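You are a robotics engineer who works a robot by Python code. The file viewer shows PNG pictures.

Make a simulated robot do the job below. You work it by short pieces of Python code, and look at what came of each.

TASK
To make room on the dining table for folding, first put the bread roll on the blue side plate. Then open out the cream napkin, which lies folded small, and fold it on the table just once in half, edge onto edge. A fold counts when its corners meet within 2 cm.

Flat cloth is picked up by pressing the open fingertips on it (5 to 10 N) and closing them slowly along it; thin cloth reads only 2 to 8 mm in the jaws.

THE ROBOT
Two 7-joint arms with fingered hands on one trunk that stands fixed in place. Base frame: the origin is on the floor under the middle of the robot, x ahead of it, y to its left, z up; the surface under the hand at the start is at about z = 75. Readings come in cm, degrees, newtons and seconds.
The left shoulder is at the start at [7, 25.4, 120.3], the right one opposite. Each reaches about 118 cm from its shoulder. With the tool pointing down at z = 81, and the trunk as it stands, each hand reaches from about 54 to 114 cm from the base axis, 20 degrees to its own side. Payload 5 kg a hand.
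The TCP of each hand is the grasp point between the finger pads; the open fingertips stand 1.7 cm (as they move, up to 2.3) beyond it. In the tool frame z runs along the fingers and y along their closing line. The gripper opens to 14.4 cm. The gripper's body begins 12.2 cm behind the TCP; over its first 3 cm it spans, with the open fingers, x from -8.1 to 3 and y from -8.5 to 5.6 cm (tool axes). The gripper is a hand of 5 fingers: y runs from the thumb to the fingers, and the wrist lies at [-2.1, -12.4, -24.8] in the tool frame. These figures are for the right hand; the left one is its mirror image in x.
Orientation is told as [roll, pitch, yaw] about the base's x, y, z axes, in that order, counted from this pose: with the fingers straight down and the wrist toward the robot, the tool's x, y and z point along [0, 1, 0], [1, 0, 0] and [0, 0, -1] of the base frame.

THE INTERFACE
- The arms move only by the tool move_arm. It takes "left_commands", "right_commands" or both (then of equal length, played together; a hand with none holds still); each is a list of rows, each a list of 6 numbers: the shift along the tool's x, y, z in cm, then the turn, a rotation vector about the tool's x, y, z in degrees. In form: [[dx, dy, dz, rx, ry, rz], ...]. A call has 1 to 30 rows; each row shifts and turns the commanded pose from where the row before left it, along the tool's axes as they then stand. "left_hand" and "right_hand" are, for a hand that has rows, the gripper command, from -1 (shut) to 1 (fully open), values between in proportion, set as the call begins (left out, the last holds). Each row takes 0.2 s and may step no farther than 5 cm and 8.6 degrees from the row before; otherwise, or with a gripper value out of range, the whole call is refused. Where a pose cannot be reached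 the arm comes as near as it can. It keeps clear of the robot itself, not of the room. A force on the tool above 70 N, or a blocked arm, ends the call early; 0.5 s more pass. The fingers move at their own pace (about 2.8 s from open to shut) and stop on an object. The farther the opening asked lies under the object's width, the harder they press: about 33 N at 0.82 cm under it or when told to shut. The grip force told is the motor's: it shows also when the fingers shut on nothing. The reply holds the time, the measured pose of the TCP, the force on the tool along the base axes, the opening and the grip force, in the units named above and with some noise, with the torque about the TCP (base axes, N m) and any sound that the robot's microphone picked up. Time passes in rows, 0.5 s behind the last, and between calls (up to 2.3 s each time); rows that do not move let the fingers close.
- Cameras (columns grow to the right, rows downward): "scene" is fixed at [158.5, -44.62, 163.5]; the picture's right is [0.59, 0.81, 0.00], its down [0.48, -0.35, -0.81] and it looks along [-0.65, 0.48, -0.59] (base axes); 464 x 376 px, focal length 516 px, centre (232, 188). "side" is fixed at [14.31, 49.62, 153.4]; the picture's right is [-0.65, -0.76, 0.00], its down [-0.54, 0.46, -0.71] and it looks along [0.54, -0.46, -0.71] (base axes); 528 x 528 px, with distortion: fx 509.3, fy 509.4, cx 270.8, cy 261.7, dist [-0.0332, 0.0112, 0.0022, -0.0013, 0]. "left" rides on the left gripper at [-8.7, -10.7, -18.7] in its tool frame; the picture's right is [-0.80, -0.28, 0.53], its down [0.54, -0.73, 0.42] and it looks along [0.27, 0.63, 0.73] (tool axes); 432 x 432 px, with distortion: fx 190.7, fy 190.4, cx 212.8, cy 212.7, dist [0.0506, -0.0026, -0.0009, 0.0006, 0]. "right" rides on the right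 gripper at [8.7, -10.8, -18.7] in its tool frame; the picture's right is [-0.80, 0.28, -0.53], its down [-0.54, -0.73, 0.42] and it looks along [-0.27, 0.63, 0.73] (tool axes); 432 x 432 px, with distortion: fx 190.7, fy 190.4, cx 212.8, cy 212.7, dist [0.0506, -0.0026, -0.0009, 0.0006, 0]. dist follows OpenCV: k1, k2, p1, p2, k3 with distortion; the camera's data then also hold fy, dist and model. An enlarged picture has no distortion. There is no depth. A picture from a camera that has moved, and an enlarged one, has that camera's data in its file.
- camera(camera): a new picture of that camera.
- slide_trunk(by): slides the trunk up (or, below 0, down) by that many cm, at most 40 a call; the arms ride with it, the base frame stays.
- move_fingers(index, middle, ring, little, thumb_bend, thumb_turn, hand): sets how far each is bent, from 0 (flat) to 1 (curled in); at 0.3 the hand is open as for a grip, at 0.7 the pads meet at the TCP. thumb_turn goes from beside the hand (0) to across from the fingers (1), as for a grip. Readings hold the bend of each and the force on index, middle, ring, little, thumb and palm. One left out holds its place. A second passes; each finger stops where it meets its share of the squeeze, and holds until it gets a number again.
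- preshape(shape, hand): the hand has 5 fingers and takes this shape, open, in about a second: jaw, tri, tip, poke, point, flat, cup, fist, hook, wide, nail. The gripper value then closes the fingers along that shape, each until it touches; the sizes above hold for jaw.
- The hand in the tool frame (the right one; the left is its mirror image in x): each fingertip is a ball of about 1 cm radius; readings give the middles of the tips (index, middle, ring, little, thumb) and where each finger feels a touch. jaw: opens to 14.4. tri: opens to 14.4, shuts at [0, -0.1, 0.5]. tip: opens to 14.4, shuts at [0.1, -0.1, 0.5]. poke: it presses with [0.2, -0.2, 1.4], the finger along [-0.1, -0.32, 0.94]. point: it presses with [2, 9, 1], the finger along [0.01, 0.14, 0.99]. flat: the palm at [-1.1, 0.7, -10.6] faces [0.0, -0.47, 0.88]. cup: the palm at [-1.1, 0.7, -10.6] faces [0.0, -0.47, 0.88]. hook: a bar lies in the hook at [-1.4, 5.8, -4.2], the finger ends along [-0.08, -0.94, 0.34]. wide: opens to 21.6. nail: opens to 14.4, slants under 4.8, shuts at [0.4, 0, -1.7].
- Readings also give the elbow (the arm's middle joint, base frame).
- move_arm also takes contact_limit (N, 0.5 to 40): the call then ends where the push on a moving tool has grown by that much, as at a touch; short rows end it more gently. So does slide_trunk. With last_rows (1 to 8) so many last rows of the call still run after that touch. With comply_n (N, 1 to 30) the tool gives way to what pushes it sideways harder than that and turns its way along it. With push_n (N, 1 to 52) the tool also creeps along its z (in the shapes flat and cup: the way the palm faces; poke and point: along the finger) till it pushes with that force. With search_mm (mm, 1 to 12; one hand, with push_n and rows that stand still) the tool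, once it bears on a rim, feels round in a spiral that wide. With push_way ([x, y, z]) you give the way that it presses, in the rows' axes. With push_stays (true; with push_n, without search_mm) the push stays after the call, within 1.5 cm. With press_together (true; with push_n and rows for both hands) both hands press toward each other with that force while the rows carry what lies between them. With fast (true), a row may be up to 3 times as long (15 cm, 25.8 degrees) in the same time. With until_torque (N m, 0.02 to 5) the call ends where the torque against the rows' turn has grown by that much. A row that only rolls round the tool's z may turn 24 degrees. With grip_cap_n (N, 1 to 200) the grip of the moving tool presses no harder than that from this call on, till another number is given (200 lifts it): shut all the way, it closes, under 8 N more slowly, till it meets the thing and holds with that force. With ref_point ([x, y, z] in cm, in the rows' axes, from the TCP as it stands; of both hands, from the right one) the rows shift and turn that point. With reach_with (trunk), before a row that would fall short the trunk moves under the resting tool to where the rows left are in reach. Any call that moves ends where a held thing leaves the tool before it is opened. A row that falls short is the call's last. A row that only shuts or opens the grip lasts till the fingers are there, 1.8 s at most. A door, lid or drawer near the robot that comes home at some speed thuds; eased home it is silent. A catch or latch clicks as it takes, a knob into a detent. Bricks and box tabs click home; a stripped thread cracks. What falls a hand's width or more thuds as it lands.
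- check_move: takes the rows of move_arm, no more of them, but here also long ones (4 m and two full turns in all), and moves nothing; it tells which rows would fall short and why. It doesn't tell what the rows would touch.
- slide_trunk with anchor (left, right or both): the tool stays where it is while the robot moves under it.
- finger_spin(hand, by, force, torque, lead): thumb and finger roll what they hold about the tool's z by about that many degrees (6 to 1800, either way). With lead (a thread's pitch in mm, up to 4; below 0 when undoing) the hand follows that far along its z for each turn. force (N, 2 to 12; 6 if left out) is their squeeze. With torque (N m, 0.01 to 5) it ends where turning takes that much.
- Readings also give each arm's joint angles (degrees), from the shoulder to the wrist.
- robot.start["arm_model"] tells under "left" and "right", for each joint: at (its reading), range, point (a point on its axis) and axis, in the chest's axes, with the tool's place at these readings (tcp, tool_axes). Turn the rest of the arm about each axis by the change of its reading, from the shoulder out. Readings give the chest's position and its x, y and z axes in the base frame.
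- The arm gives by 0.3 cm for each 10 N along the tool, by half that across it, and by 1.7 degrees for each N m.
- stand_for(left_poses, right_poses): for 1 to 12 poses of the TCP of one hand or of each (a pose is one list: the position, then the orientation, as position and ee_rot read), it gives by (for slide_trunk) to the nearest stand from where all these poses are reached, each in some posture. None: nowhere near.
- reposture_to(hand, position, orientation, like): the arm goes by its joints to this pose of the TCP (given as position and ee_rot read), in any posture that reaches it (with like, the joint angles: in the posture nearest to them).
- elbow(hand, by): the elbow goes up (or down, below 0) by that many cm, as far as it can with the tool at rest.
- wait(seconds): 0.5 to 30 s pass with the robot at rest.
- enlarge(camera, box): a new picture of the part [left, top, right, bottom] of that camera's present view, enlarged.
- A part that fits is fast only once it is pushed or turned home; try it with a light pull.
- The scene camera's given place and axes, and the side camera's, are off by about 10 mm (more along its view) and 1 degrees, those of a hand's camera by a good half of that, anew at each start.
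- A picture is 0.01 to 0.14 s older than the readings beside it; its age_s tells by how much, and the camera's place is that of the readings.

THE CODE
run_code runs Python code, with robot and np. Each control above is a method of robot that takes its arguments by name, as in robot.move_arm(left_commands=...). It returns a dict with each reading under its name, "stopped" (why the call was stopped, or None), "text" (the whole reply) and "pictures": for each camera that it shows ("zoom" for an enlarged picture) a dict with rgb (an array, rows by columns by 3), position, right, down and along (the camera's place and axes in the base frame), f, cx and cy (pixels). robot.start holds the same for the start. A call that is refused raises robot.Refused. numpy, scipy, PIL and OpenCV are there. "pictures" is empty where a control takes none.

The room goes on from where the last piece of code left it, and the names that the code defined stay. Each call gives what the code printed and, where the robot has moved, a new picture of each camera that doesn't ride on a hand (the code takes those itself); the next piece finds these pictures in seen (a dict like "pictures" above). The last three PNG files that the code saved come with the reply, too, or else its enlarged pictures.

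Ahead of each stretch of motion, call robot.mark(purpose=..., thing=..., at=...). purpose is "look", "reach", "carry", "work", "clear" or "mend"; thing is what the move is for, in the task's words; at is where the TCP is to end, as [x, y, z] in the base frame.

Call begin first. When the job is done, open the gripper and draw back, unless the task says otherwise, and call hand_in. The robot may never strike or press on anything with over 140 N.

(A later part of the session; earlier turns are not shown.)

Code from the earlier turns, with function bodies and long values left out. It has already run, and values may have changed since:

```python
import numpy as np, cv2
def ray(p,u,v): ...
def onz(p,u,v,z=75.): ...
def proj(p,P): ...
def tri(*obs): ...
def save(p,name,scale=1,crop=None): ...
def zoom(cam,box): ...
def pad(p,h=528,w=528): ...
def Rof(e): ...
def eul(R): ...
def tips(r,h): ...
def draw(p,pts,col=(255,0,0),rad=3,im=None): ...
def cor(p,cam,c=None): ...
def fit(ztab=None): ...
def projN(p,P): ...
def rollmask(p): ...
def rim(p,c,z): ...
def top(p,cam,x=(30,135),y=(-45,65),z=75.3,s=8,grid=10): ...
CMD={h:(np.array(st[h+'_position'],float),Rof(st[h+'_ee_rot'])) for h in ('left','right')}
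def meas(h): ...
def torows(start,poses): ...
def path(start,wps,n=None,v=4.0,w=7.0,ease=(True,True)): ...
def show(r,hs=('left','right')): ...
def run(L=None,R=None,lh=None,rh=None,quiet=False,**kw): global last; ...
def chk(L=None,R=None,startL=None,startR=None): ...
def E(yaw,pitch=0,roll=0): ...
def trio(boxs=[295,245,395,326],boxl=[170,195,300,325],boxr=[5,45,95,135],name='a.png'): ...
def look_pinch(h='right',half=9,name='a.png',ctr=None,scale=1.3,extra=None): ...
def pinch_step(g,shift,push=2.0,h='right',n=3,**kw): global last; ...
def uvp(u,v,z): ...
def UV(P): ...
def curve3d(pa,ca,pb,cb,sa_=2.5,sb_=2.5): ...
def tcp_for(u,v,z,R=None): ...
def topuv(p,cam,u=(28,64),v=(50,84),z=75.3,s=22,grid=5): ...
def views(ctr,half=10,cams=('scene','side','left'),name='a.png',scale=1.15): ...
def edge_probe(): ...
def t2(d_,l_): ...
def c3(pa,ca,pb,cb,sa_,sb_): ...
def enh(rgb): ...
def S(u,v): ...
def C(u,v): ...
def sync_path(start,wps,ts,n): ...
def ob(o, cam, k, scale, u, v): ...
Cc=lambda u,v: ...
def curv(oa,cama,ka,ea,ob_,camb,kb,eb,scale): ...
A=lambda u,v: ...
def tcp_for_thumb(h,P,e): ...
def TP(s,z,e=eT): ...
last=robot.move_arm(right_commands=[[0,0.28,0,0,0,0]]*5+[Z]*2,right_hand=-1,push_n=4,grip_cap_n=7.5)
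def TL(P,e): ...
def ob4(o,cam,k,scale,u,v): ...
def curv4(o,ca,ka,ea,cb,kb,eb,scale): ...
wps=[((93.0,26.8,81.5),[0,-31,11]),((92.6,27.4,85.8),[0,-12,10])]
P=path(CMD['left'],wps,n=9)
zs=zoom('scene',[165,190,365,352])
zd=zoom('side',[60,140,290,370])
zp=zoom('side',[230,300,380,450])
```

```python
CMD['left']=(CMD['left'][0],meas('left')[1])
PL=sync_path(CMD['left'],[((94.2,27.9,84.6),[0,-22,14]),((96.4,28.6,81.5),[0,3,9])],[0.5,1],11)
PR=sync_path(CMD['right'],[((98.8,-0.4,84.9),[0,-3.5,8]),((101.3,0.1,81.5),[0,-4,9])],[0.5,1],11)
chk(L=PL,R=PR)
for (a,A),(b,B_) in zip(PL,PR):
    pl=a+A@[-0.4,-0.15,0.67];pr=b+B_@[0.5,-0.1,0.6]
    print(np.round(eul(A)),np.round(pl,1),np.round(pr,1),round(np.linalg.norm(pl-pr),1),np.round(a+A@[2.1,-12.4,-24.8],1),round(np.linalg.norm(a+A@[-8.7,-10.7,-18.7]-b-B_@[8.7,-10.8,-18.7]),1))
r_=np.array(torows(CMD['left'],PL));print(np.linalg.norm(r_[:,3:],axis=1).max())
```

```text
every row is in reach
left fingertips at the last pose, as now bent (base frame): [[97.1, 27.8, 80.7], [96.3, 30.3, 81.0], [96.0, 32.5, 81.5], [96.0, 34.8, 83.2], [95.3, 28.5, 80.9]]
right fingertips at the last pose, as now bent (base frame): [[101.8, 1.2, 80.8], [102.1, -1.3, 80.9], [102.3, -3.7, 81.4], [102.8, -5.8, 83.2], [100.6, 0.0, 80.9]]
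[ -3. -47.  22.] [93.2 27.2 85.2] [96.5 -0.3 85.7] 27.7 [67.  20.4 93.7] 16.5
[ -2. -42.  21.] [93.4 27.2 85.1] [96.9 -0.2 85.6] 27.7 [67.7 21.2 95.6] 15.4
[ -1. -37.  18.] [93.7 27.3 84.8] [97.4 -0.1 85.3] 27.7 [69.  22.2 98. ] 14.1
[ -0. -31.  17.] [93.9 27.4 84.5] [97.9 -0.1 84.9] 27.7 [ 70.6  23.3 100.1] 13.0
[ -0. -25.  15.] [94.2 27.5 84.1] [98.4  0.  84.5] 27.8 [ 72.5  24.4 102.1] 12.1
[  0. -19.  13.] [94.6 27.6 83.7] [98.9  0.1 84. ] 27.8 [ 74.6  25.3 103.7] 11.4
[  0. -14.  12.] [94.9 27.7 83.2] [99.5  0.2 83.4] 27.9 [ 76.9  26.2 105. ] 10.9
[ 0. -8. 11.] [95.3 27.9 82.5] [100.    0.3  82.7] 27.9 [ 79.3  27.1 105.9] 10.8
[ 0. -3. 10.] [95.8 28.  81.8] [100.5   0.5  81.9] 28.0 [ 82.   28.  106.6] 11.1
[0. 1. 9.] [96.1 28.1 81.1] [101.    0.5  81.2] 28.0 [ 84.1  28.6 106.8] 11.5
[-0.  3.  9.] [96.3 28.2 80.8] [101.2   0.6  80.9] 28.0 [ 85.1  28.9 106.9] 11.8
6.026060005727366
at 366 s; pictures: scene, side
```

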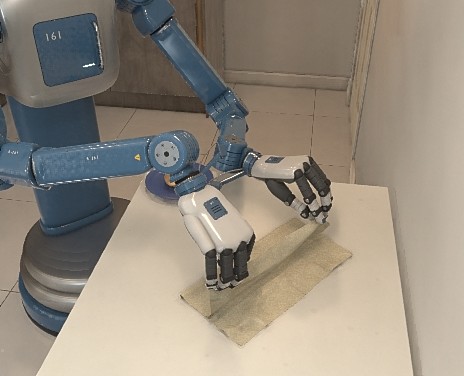

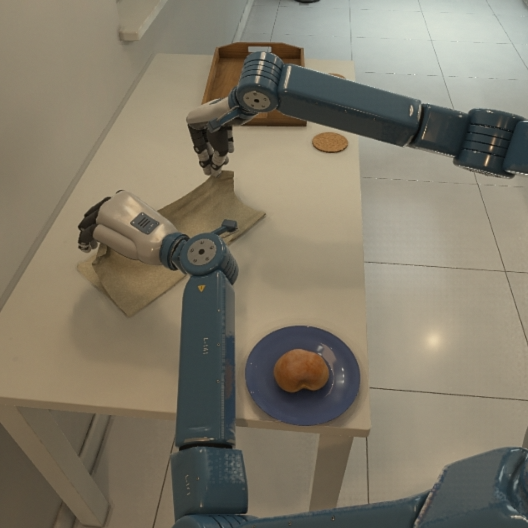

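```python
o=views((94,13,84),half=17,cams=('scene','side','left'),name='a.png',scale=1.25)
o2=views((96,-3,83),half=8,cams=('scene','side','right'),name='b.png',scale=1.25)
```

```text
at 369 s; pictures: a.png, b.png
```

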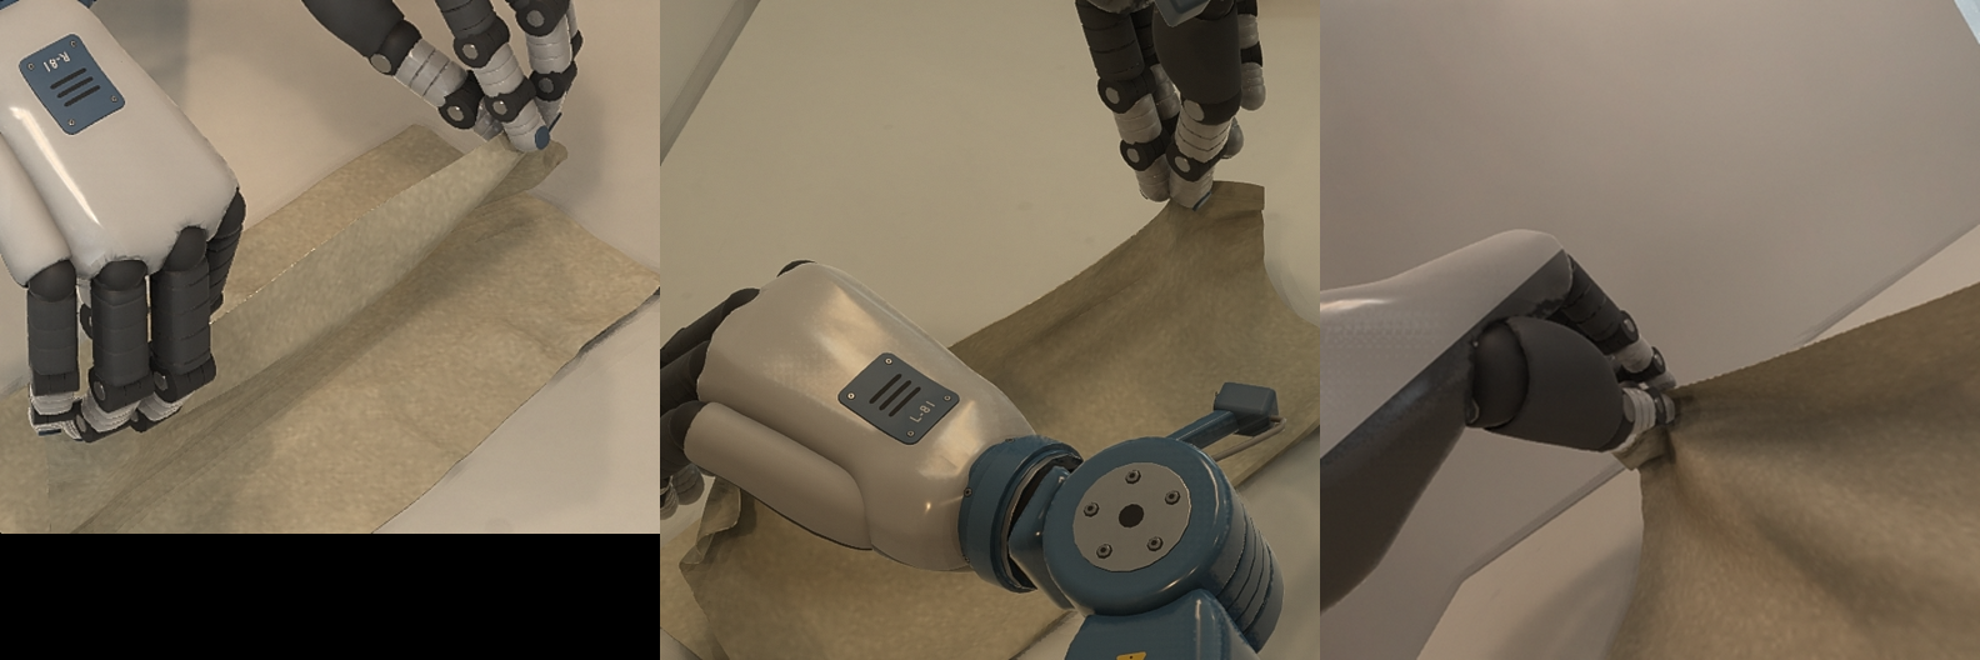

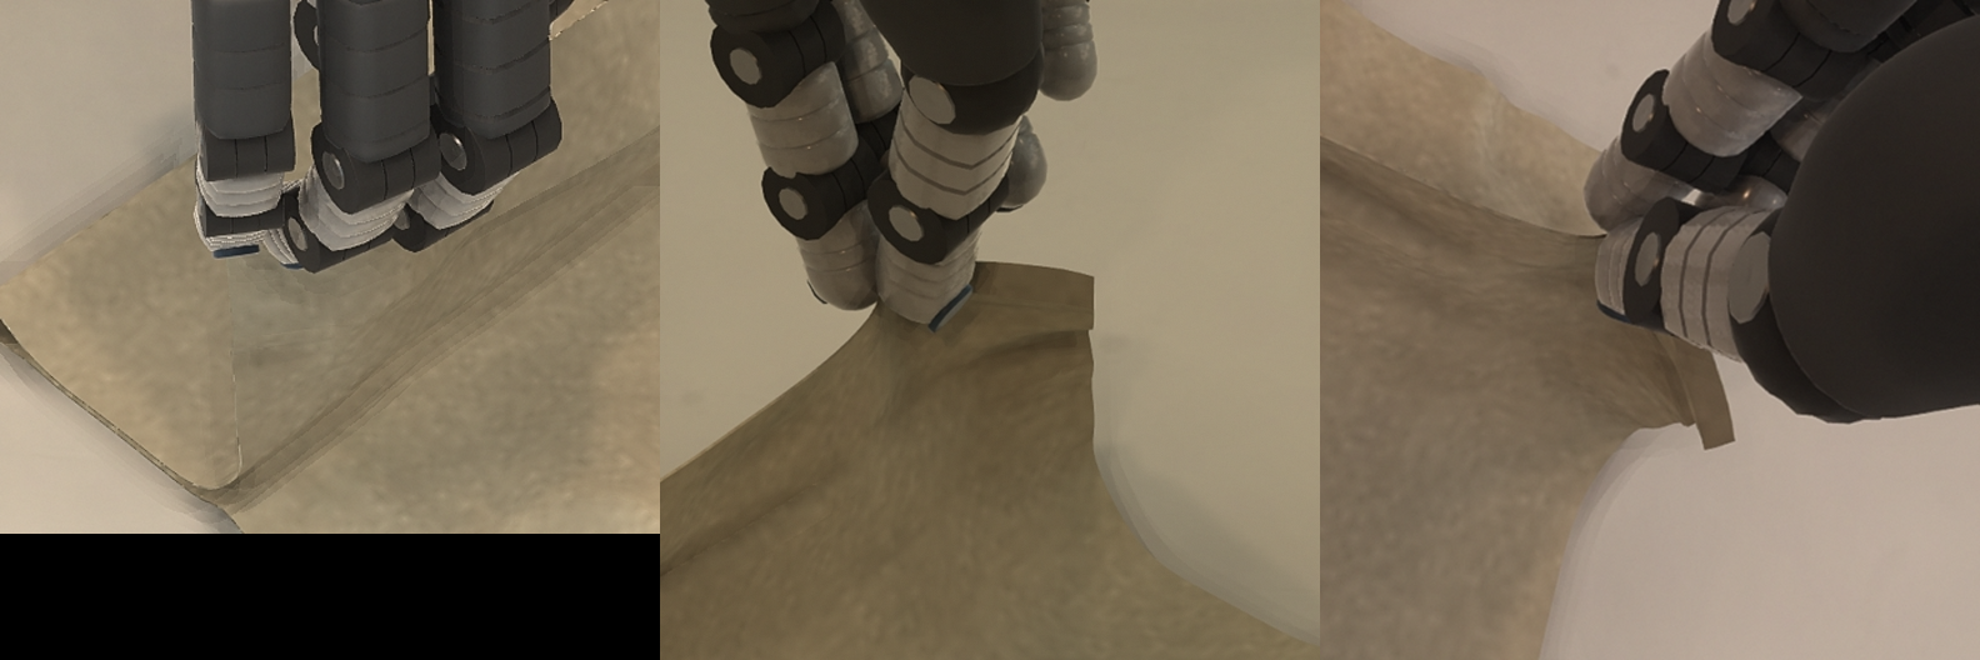

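```python
eSc=[(215,322),(260,288),(305,254),(370,211),(440,168),(495,138)]
eSi=[(950,345),(1000,318),(1050,291),(1100,258),(1140,232),(1170,200)]
eLe=[(1680,385),(1750,362),(1815,340),(1900,310),(1978,284)]
print(curv(o,'side',1,eSi,o,'scene',0,eSc,1.25))
print(curv(o,'left',2,eLe,o,'scene',0,eSc,1.25))
print(curv(o,'side',1,eSi,o2,'right',2,[(1320,140),(1400,178),(1480,212),(1550,232),(1600,238)],1.25))
for a,b in [((1094,277),(1735,440)),((1094,328),(1705,448)),((1088,335),(1693,423))]:
    X,res=tri(ob(o2,'side',1,1.25,*a),ob(o2,'right',2,1.25,*b));print(np.round(X,1),res)
```

```text
[[92.95 15.84 85.35  0.01]
 [93.27 12.72 85.27  0.03]
 [93.73  9.37 85.04  0.02]
 [94.4   5.83 85.05  0.  ]
 [94.67  4.01 85.72  0.84]
 [95.17  2.59 86.86  1.66]]
[[92.45 24.55 85.61  0.01]
 [92.56 19.52 85.34  0.02]
 [92.77 16.01 85.14  0.  ]
 [93.1  12.45 84.97  0.03]
 [93.41  9.79 84.71  0.04]]
[[101.49   8.53  75.31   3.53]
 [ 99.11   7.6   78.41   2.28]
 [ 96.6    6.8   81.68   1.09]
 [ 93.77   6.17  85.59   0.01]
 [ 94.5    3.15  85.42   0.01]
 [ 95.43   0.49  85.75   0.  ]]
[94.1 -5.  84.8] [0.08, 0.08]
[94.4 -5.2 83.1] [0.18, 0.18]
[95.1 -5.2 82.4] [0.0, 0.0]
at 369 s; pictures: none, as the robot has not moved
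```

```python
PL=sync_path(CMD['left'],[((94.5,27.9,84.8),[0,-22,14]),((97.2,28.8,81.0),[0,4,9])],[0.5,1],11)
PR=sync_path(CMD['right'],[((99.1,-0.4,85.0),[0,-3.5,8]),((102.2,0.3,81.0),[0,-4,9])],[0.5,1],11)
print([np.round(eul(p[1])) for p in (PL[0],PL[-1],PR[-1])])
robot.mark(purpose='work',thing='fold the cream napkin',at=[97.2,28.8,81.0])
r=run(L=PL,R=PR)
o=views((97,31,78),half=8,cams=('scene','side','left'),name='a.png',scale=1.25)
o2=views((102,-3,78),half=8,cams=('scene','side','right'),name='b.png',scale=1.25)
```

```text
[array([ -3., -47.,  22.]), array([-0.,  4.,  9.]), array([-0., -4.,  9.])]
t 372.1 stopped None
  left [97.12, 28.88, 81.04] [0.2, 4.2, 9.0] F [-0.6, -0.4, 0.7] open 0.0 grip 7.5 ff [0.0, 0.0, 0.0, 0.0, 0.0, 0.1]
  right [102.26, 0.46, 80.97] [0.1, -4.2, 8.7] F [0.0, -0.2, 0.5] open 0.0 grip 7.6 ff [0.0, 0.0, 0.0, 0.1, 0.1, 0.0]
  > left joints allow a turn about the tool's z of: [70.0, -70.0]
  > right joints allow a turn about the tool's z of: [50.0, -40.0]
at 373 s; pictures: scene, side, a.png, b.png
```

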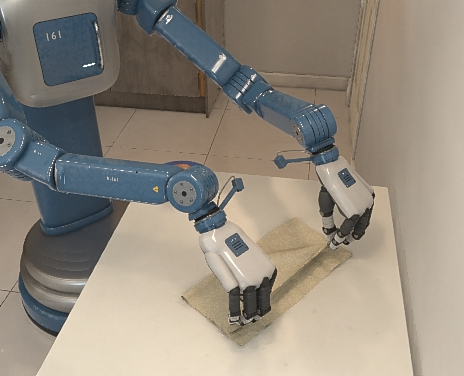

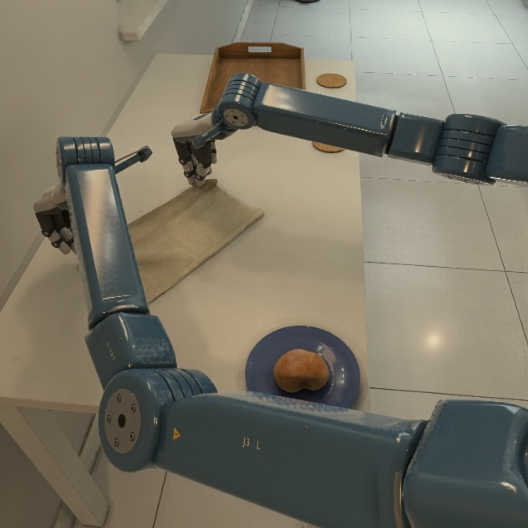

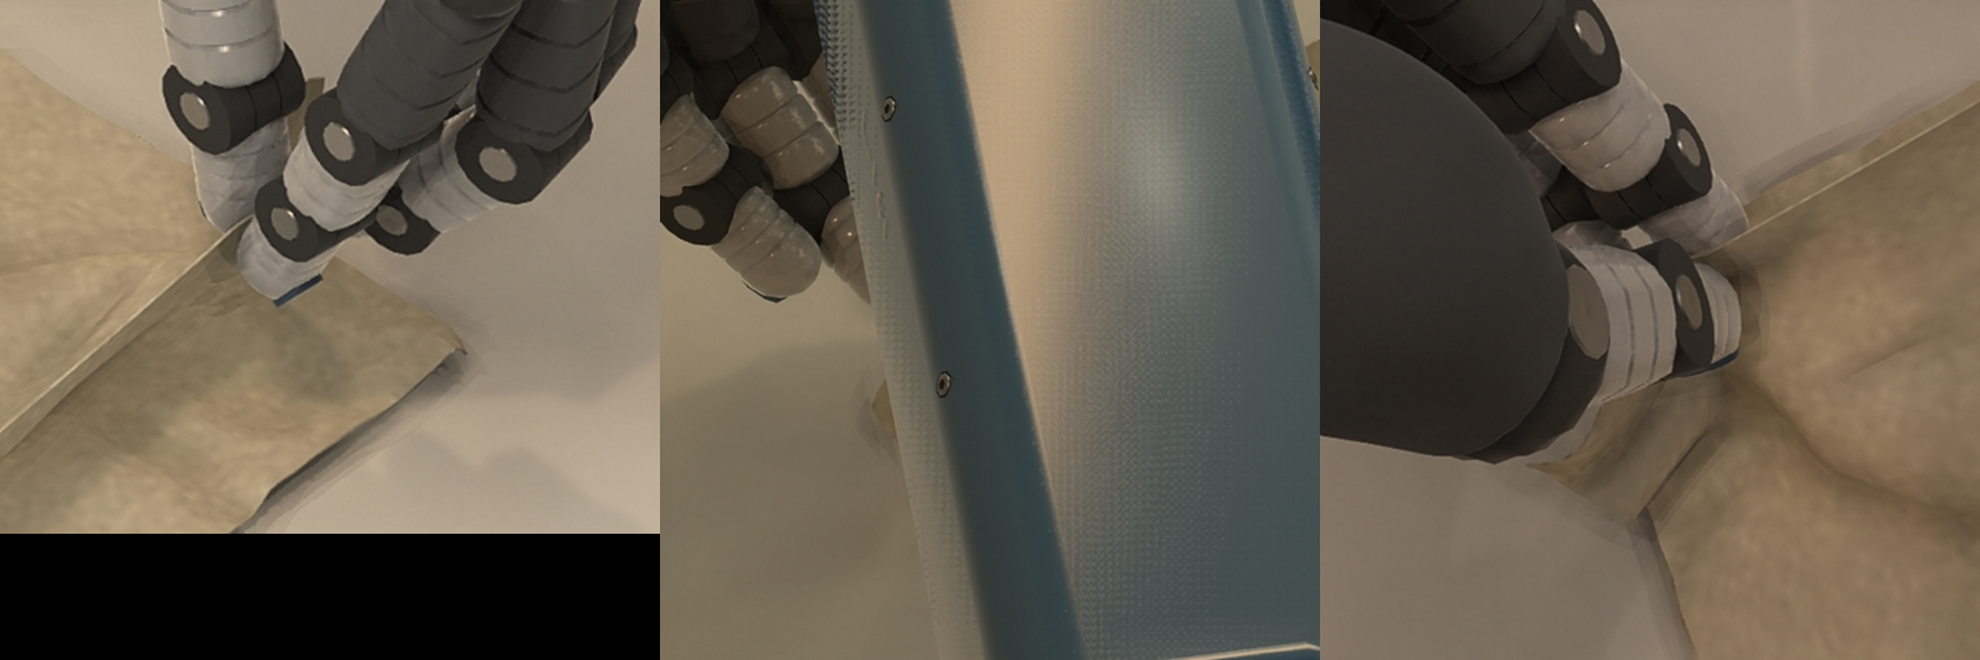

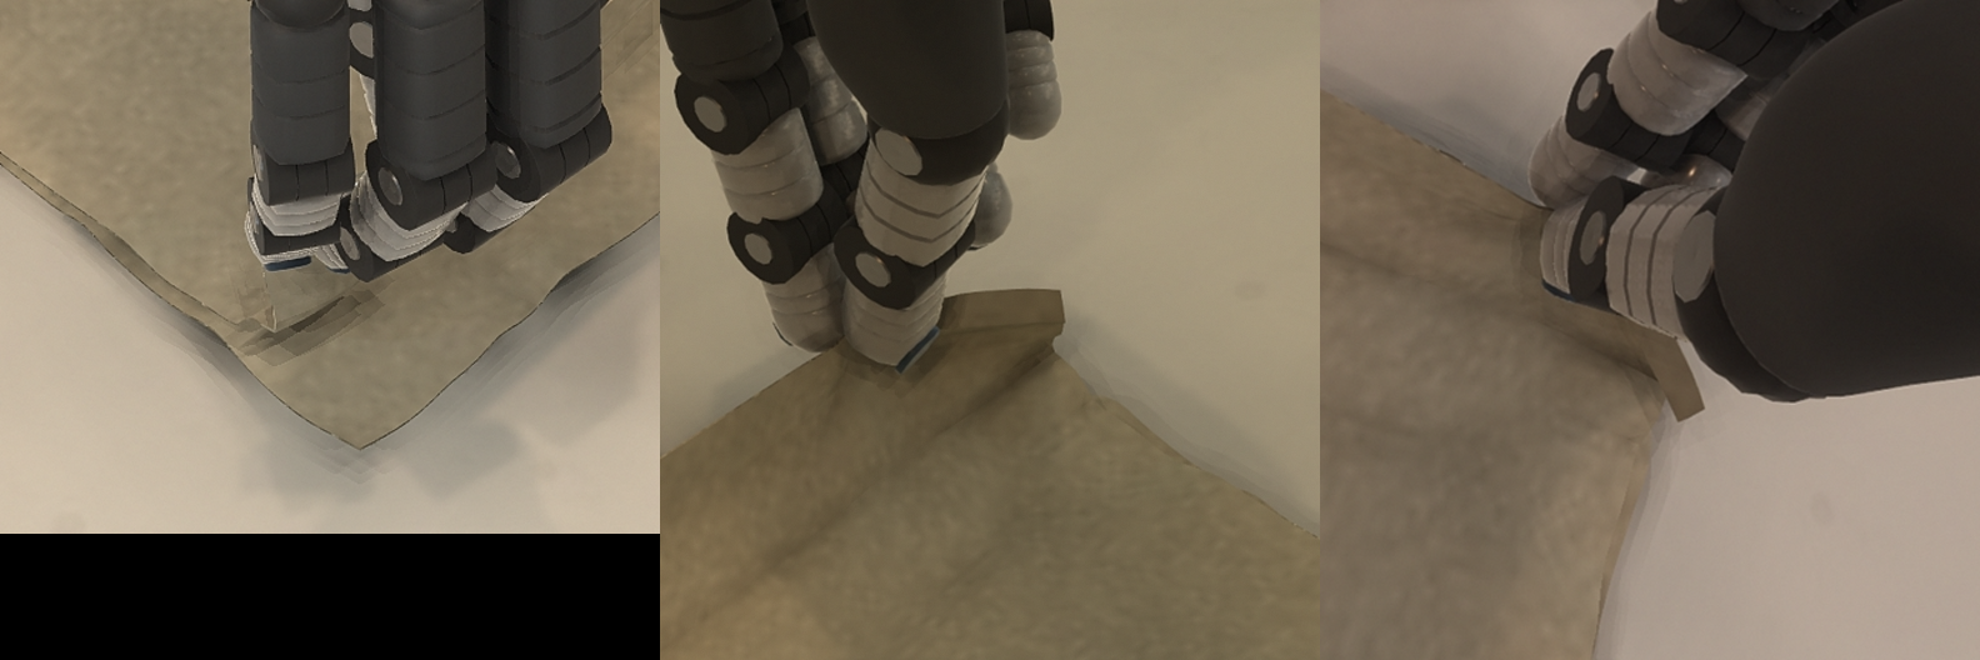

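```python
for a,b,c in [((1060,290),(1704,408),None),((1063,322),(1680,421),None),((1053,345),(1662,415),(275,330)),((1100,398),(1655,455),(205,305))]:
    obs=[ob(o2,'side',1,1.25,*a),ob(o2,'right',2,1.25,*b)]
    if c: obs.append(ob(o2,'scene',0,1.25,*c))
    X,res=tri(*obs);print(np.round(X,1),res)
print('L1',np.round(onz(*ob(o2,'scene',0,1.25,362,448),z=75.4),1),'L2',np.round(onz(*ob(o,'scene',0,1.25,465,350),z=75.5),1))
print(np.round(tips(last,'left'),1))
o=views((95.5,32,79),half=5,cams=('scene','left'),name='a.png',scale=1.8)
im=np.hstack([cv2.resize(enh(pad(cv2.resize(o[c]['rgb'],(528,int(528*o[c]['rgb'].shape[0]/o[c]['rgb'].shape[1]))))),None,fx=1.8,fy=1.8,interpolation=cv2.INTER_CUBIC) for c in ('scene','left')]);save(im,'a.png',1)
zs=zoom('scene',[165,190,365,352]);zd=zoom('side',[60,140,290,370])
save(np.hstack([top(zs,'scene',x=(72,112),y=(-15,42),z=75.5,s=16,grid=5),top(zd,'side',x=(72,112),y=(-15,42),z=75.5,s=16,grid=5)]),'b.png',1)
```

```text
[100.3  -4.   79.8] [0.01, 0.01]
[100.1  -3.9  79. ] [0.03, 0.03]
[101.6  -4.6  76.8] [0.28, 0.44, 0.25]
[100.2  -5.1  76.3] [0.29, 0.23, 0.33]
L1 [105.1  -4.2  75.4] L2 [99.2 33.8 75.5]
[[97.9 28.2 80.2]
 [97.2 30.5 80.4]
 [96.7 32.7 81. ]
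 [96.9 35.1 82.7]
 [96.2 28.7 80.6]]
at 378 s; pictures: a.png, b.png
```

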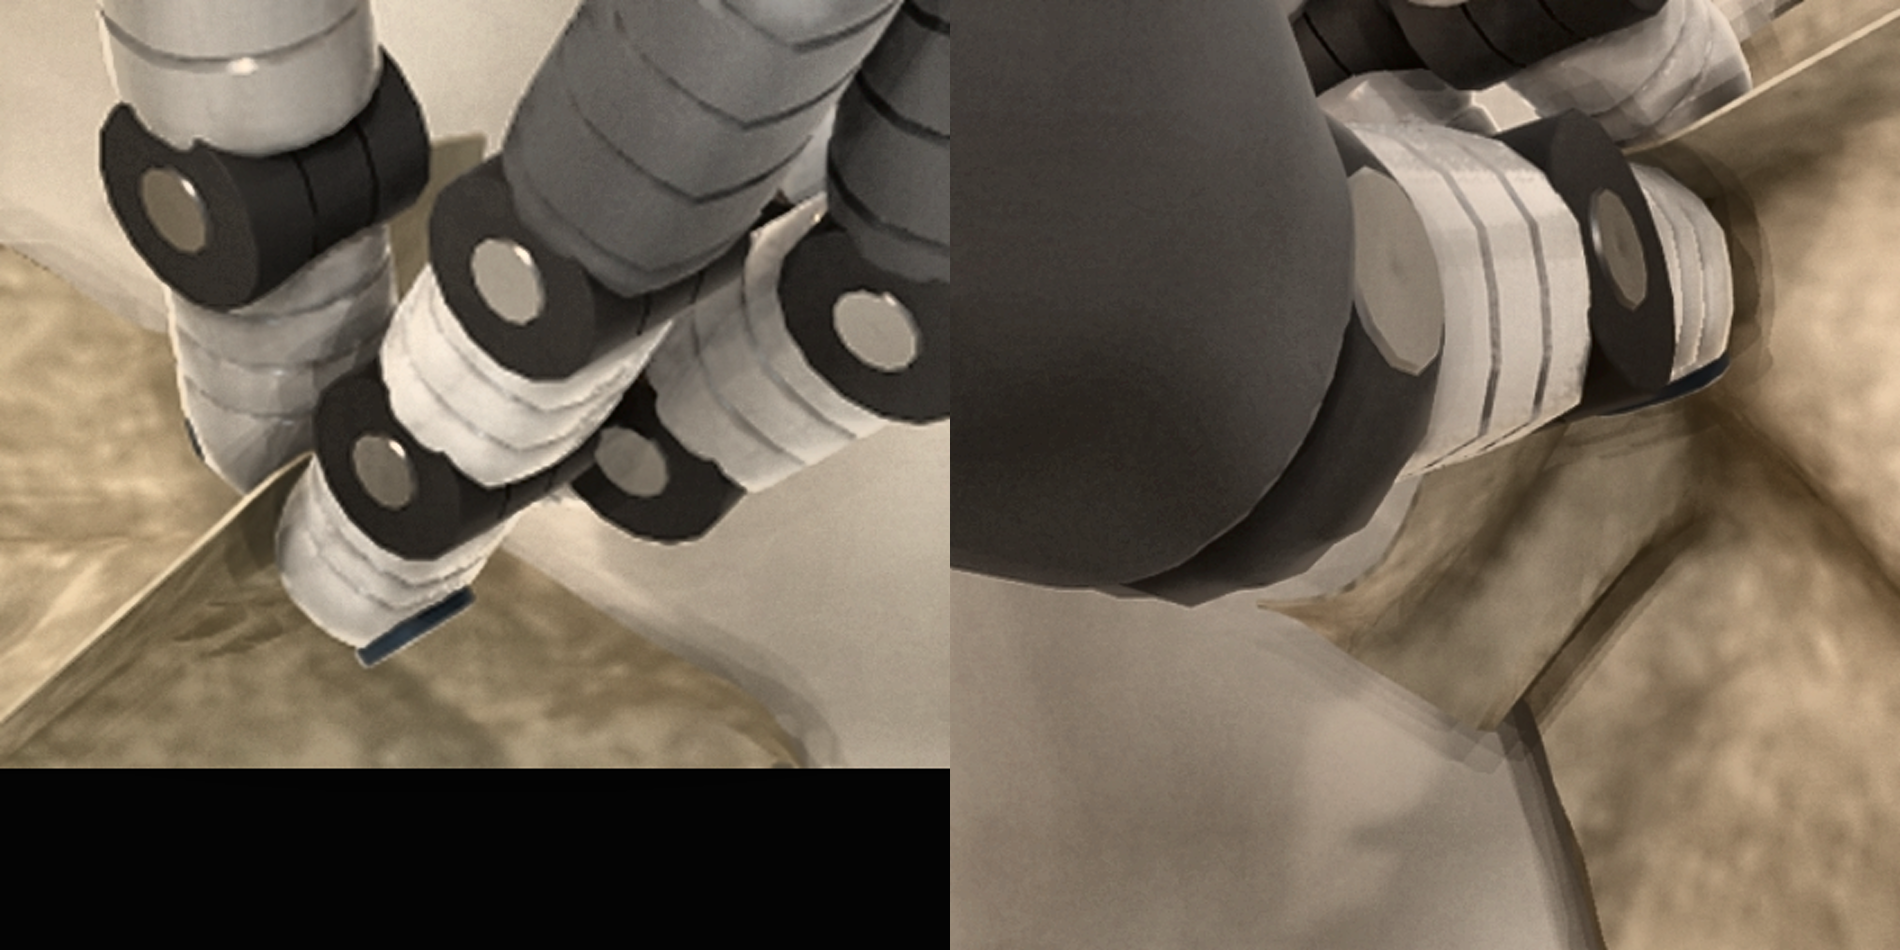

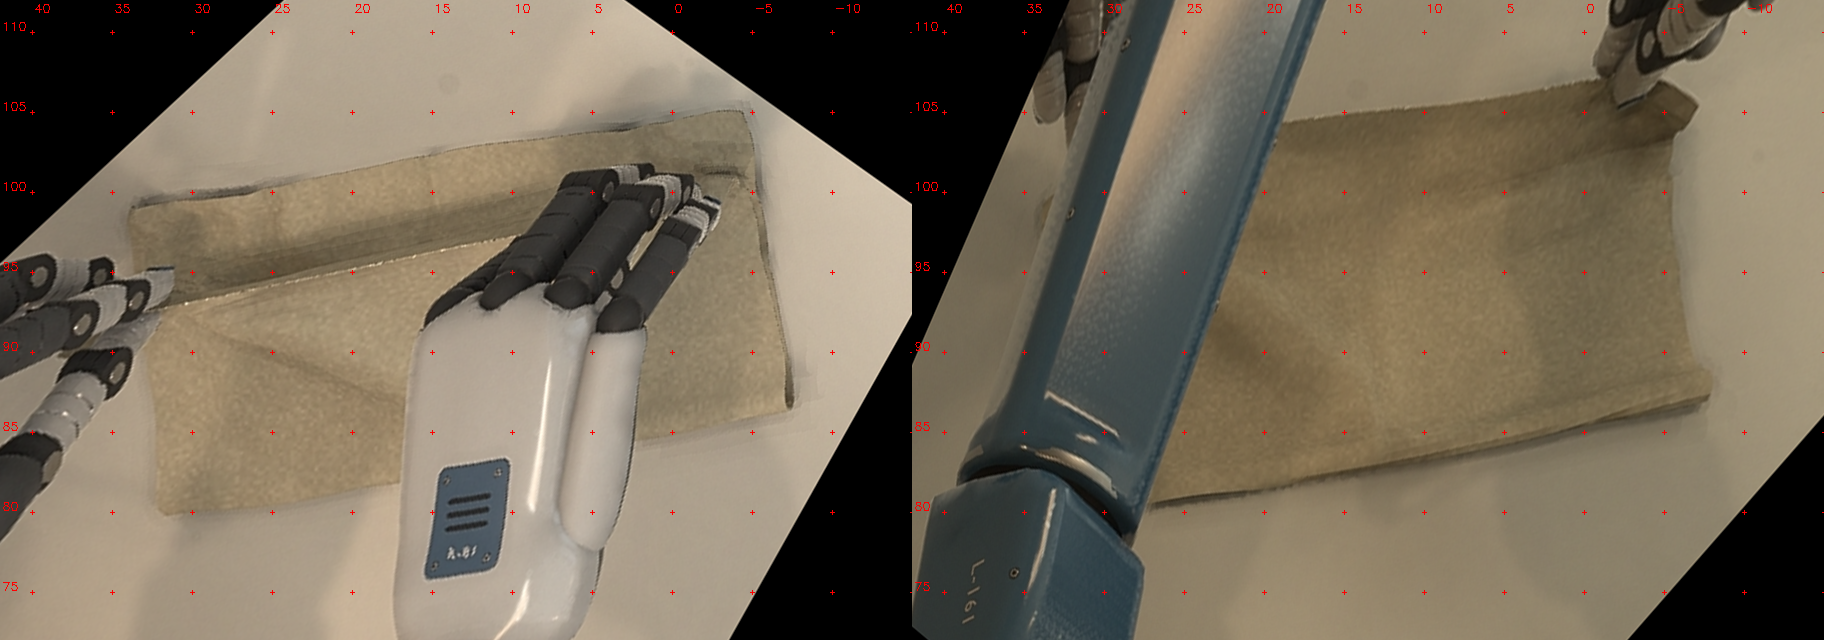

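```python
X,res=tri(ob(o,'scene',0,1.8,485,135),ob(o,'left',1,1.8,1262,605));print('tip',np.round(X,1),res)
for uv in [(1262,605),(1480,730),(1512,700),(1560,820),(1600,940)]:
    print(uv,[np.round(onz(*ob(o,'left',1,1.8,*uv),z=z_),1) for z_ in (76,77.5,79,80.5)])
o3=views((95.5,30,79),half=14,cams=('scene','left','right'),name='a.png',scale=1.25)
```

```text
tip [94.4 32.9 81.2] [0.13, 0.13]
(1262, 605) [array([95.5, 36.5, 76. ]), array([95.2, 35.4, 77.5]), array([94.8, 34.3, 79. ]), array([94.5, 33.2, 80.5])]
(1480, 730) [array([93.5, 33.7, 76. ]), array([93.3, 32.8, 77.5]), array([93. , 31.9, 79. ]), array([92.8, 30.9, 80.5])]
(1512, 700) [array([93.7, 33.2, 76. ]), array([93.5, 32.3, 77.5]), array([93.2, 31.4, 79. ]), array([93. , 30.6, 80.5])]
(1560, 820) [array([92.4, 32.9, 76. ]), array([92.3, 32. , 77.5]), array([92.1, 31.1, 79. ]), array([91.9, 30.3, 80.5])]
(1600, 940) [array([91.2, 32.6, 76. ]), array([91.1, 31.8, 77.5]), array([91. , 30.9, 79. ]), array([91. , 30.1, 80.5])]
at 380 s; pictures: a.png
```

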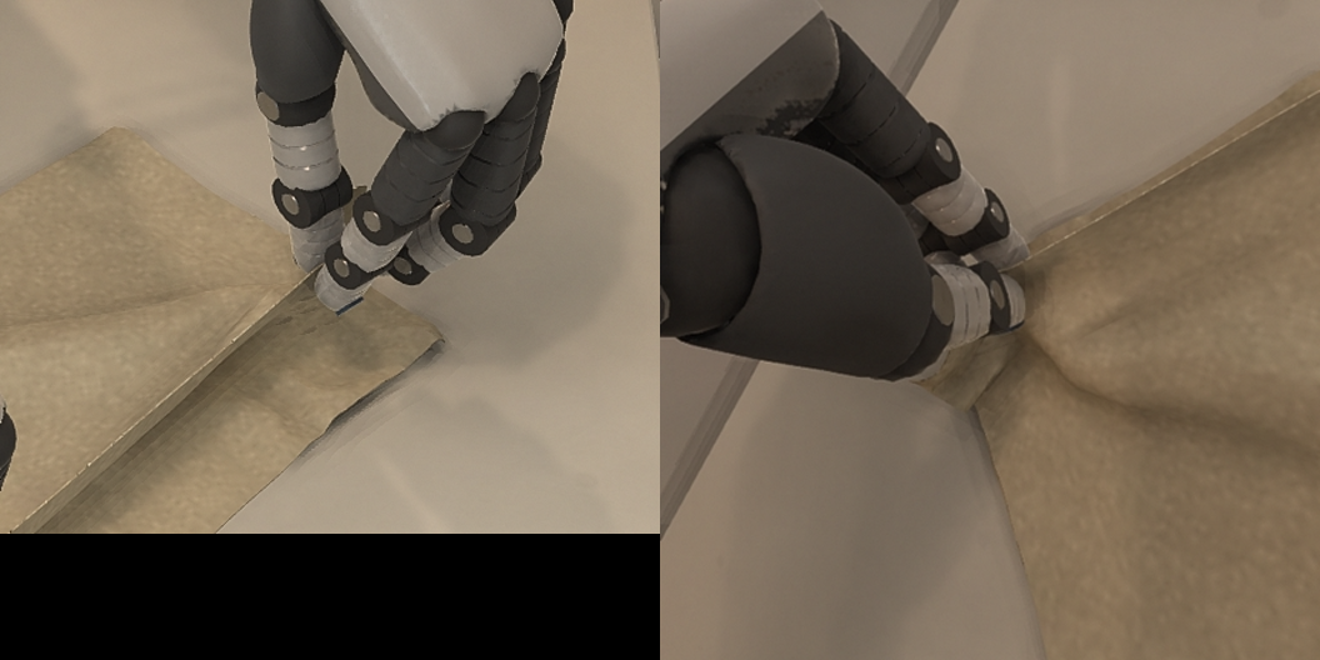

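```python
cL=np.array([-0.4,-0.15,0.67]);cR=np.array([0.5,-0.1,0.6])
def WP(c,P,e): return (np.array(P)-Rof(e)@c,e)
wl=[WP(cL,(98.1,28.45,78.8),[0,5,-5]),WP(cL,(98.7,28.45,76.95),[0,5,-14])]
wr=[WP(cR,(103.1,0.85,78.8),[0,-5,24]),WP(cR,(103.6,0.8,76.95),[0,-6,34])]
PL=sync_path(CMD['left'],wl,[0.55,1],9);PR=sync_path(CMD['right'],wr,[0.55,1],9)
print(wl,wr)
chk(L=PL,R=PR)
```

```text
[(array([98.34, 28.83, 79.45]), [0, 5, -5]), (array([99.  , 28.79, 77.6 ]), [0, 5, -14])] [(array([103.35,   0.41,  79.41]), [0, -5, 24]), (array([103.91,   0.41,  77.56]), [0, -6, 34])]
every row is in reach
left fingertips at the last pose, as now bent (base frame): [[99.3, 27.8, 76.9], [99.5, 30.3, 77.0], [100.1, 32.5, 77.6], [101.1, 34.6, 79.3], [98.0, 29.1, 77.2]]
right fingertips at the last pose, as now bent (base frame): [[104.0, 1.6, 76.9], [105.3, -0.5, 77.0], [106.4, -2.6, 77.5], [107.7, -4.4, 79.3], [103.4, 0.0, 76.9]]
at 382 s; pictures: scene, side
```

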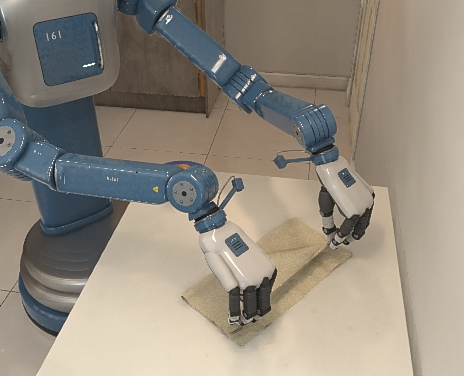

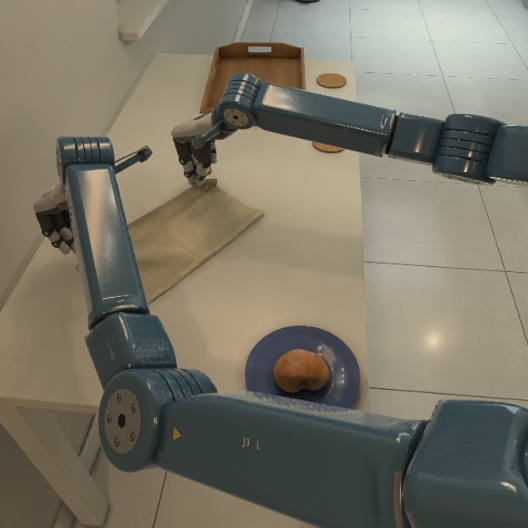

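```python
wl=[WP(cL,(98.1,28.45,78.9),[0,5,-5]),WP(cL,(98.7,28.45,77.15),[0,5,-14])]
wr=[WP(cR,(103.1,0.85,78.9),[0,-5,24]),WP(cR,(103.6,0.8,77.15),[0,-6,34])]
PL=sync_path(CMD['left'],wl,[0.55,1],9);PR=sync_path(CMD['right'],wr,[0.55,1],9)
robot.mark(purpose='work',thing='fold the cream napkin',at=[float(x) for x in wl[-1][0]])
r=run(L=PL,R=PR)
o=views((98,31,77),half=7,cams=('scene','side','left'),name='a.png',scale=1.25)
o2=views((103.5,-3,77),half=7,cams=('scene','side','right'),name='b.png',scale=1.25)
```

```text
t 384.7 stopped None
  left [98.93, 28.8, 77.76] [0.2, 4.6, -14.0] F [0.2, -2.7, -0.3] open 0.0 grip 7.4 ff [0.1, 0.0, 0.0, 0.0, 0.0, 0.1]
  right [104.04, 0.39, 77.65] [-0.1, -6.3, 34.2] F [0.0, 1.6, -0.3] open 0.0 grip 7.7 ff [0.0, 0.0, 0.0, 0.0, 0.1, 0.1]
  > left joints allow a turn about the tool's z of: [30.0, -80.0]
  > right joints allow a turn about the tool's z of: [70.0, 0.0]
at 386 s; pictures: scene, side, a.png, b.png
```

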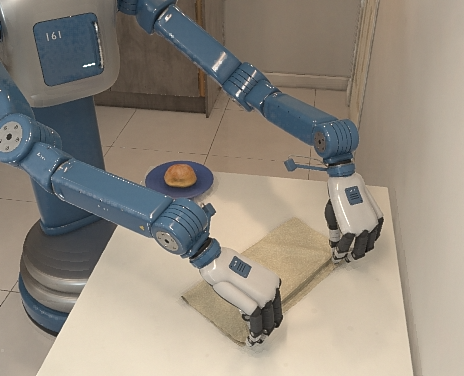

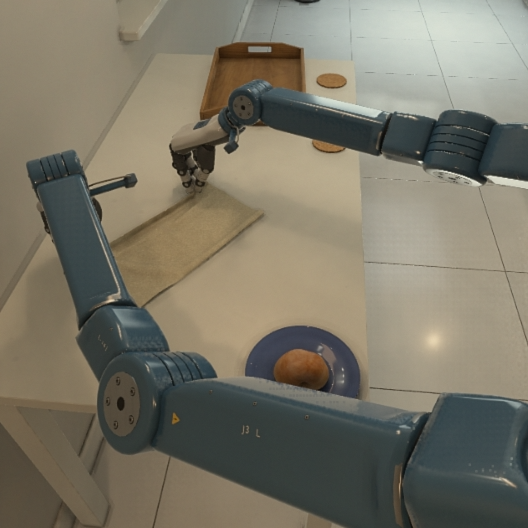

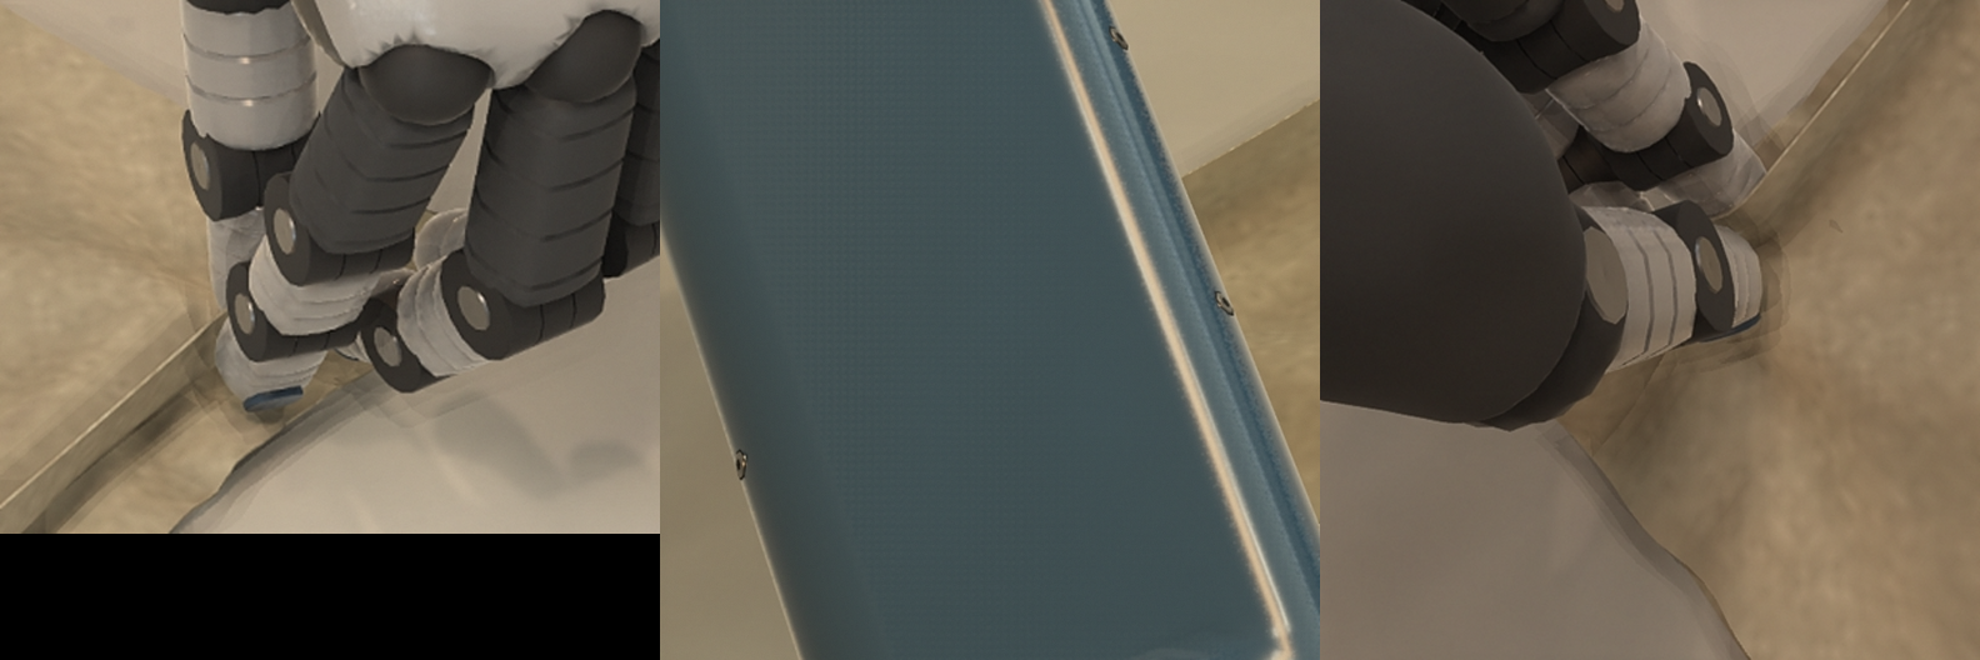

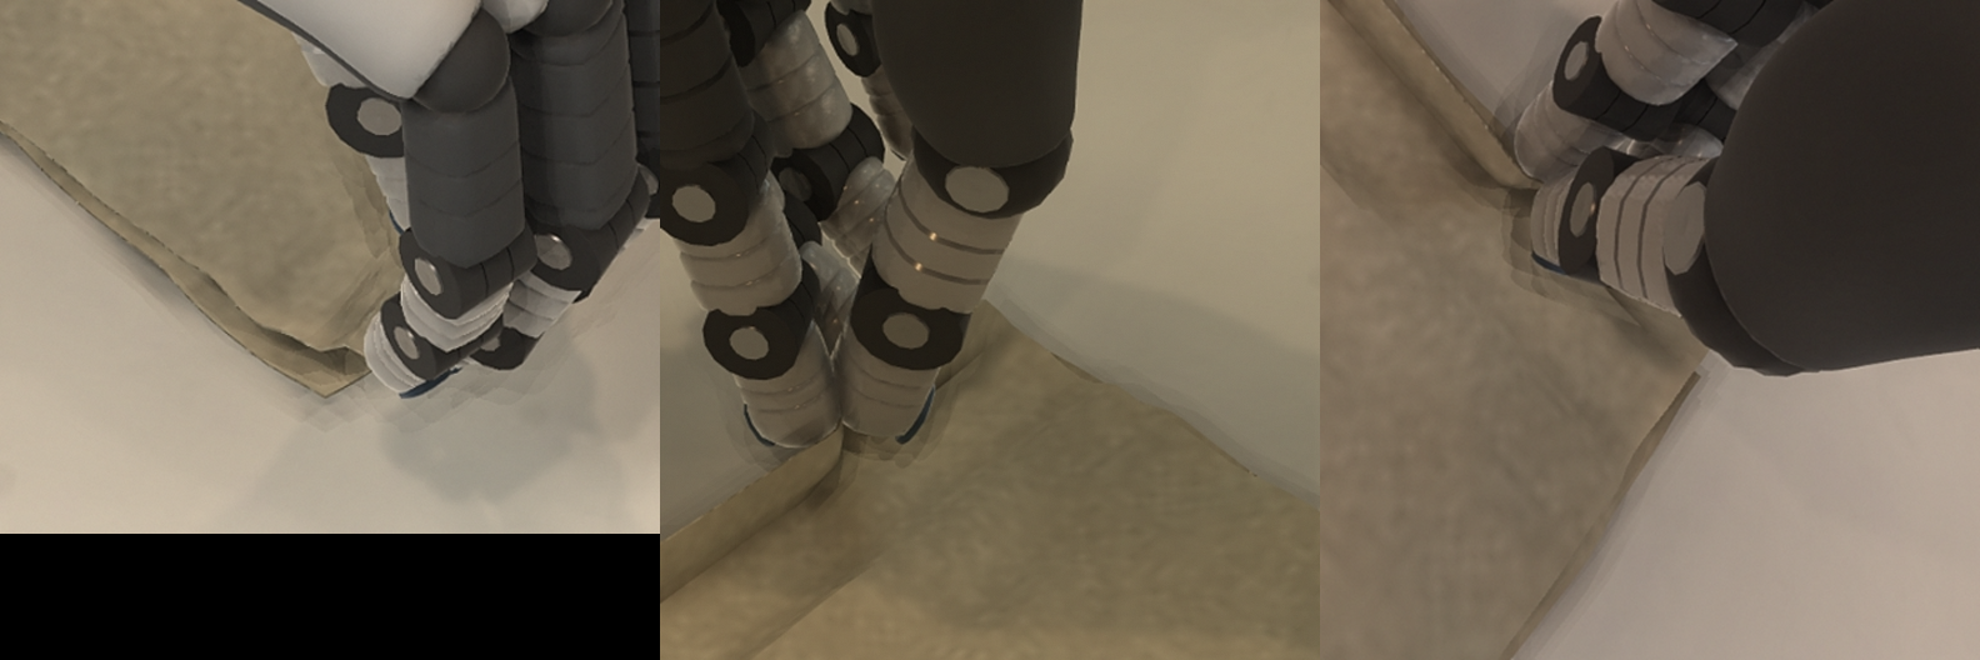

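```python
print('L1',np.round(onz(*ob(o2,'scene',0,1.25,328,398),z=75.4),1))
for uv in [(362,352),(330,345),(260,320),(200,268)]: print(uv,np.round(onz(*ob(o2,'scene',0,1.25,*uv),z=76.2),1))
for uv in [(1560,422),(1620,490),(1660,548),(1750,658)]: print(uv,np.round(onz(*ob(o,'left',2,1.25,*uv),z=75.9),1))
zs=zoom('scene',[165,190,365,352]);zd=zoom('side',[60,140,290,370])
pl=robot.camera(camera='left')['pictures']['left'];pr=robot.camera(camera='right')['pictures']['right']
K=dict(x=(72,112),y=(-15,42),z=75.7,s=16,grid=5)
save(np.vstack([np.hstack([top(zs,'scene',**K),top(zd,'side',**K)]),np.hstack([top(pl,'left',**K),top(pr,'right',**K)])]),'b.png',1)
```

```text
L1 [105.2  -4.3  75.4]
(362, 352) [105.2  -3.4  76.2]
(330, 345) [104.6  -3.9  76.2]
(260, 320) [103.2  -4.7  76.2]
(200, 268) [101.4  -5.   76.2]
(1560, 422) [98.5 34.4 75.9]
(1620, 490) [96.4 33.9 75.9]
(1660, 548) [95.  33.7 75.9]
(1750, 658) [92.4 33.1 75.9]
at 388 s; pictures: b.png
```

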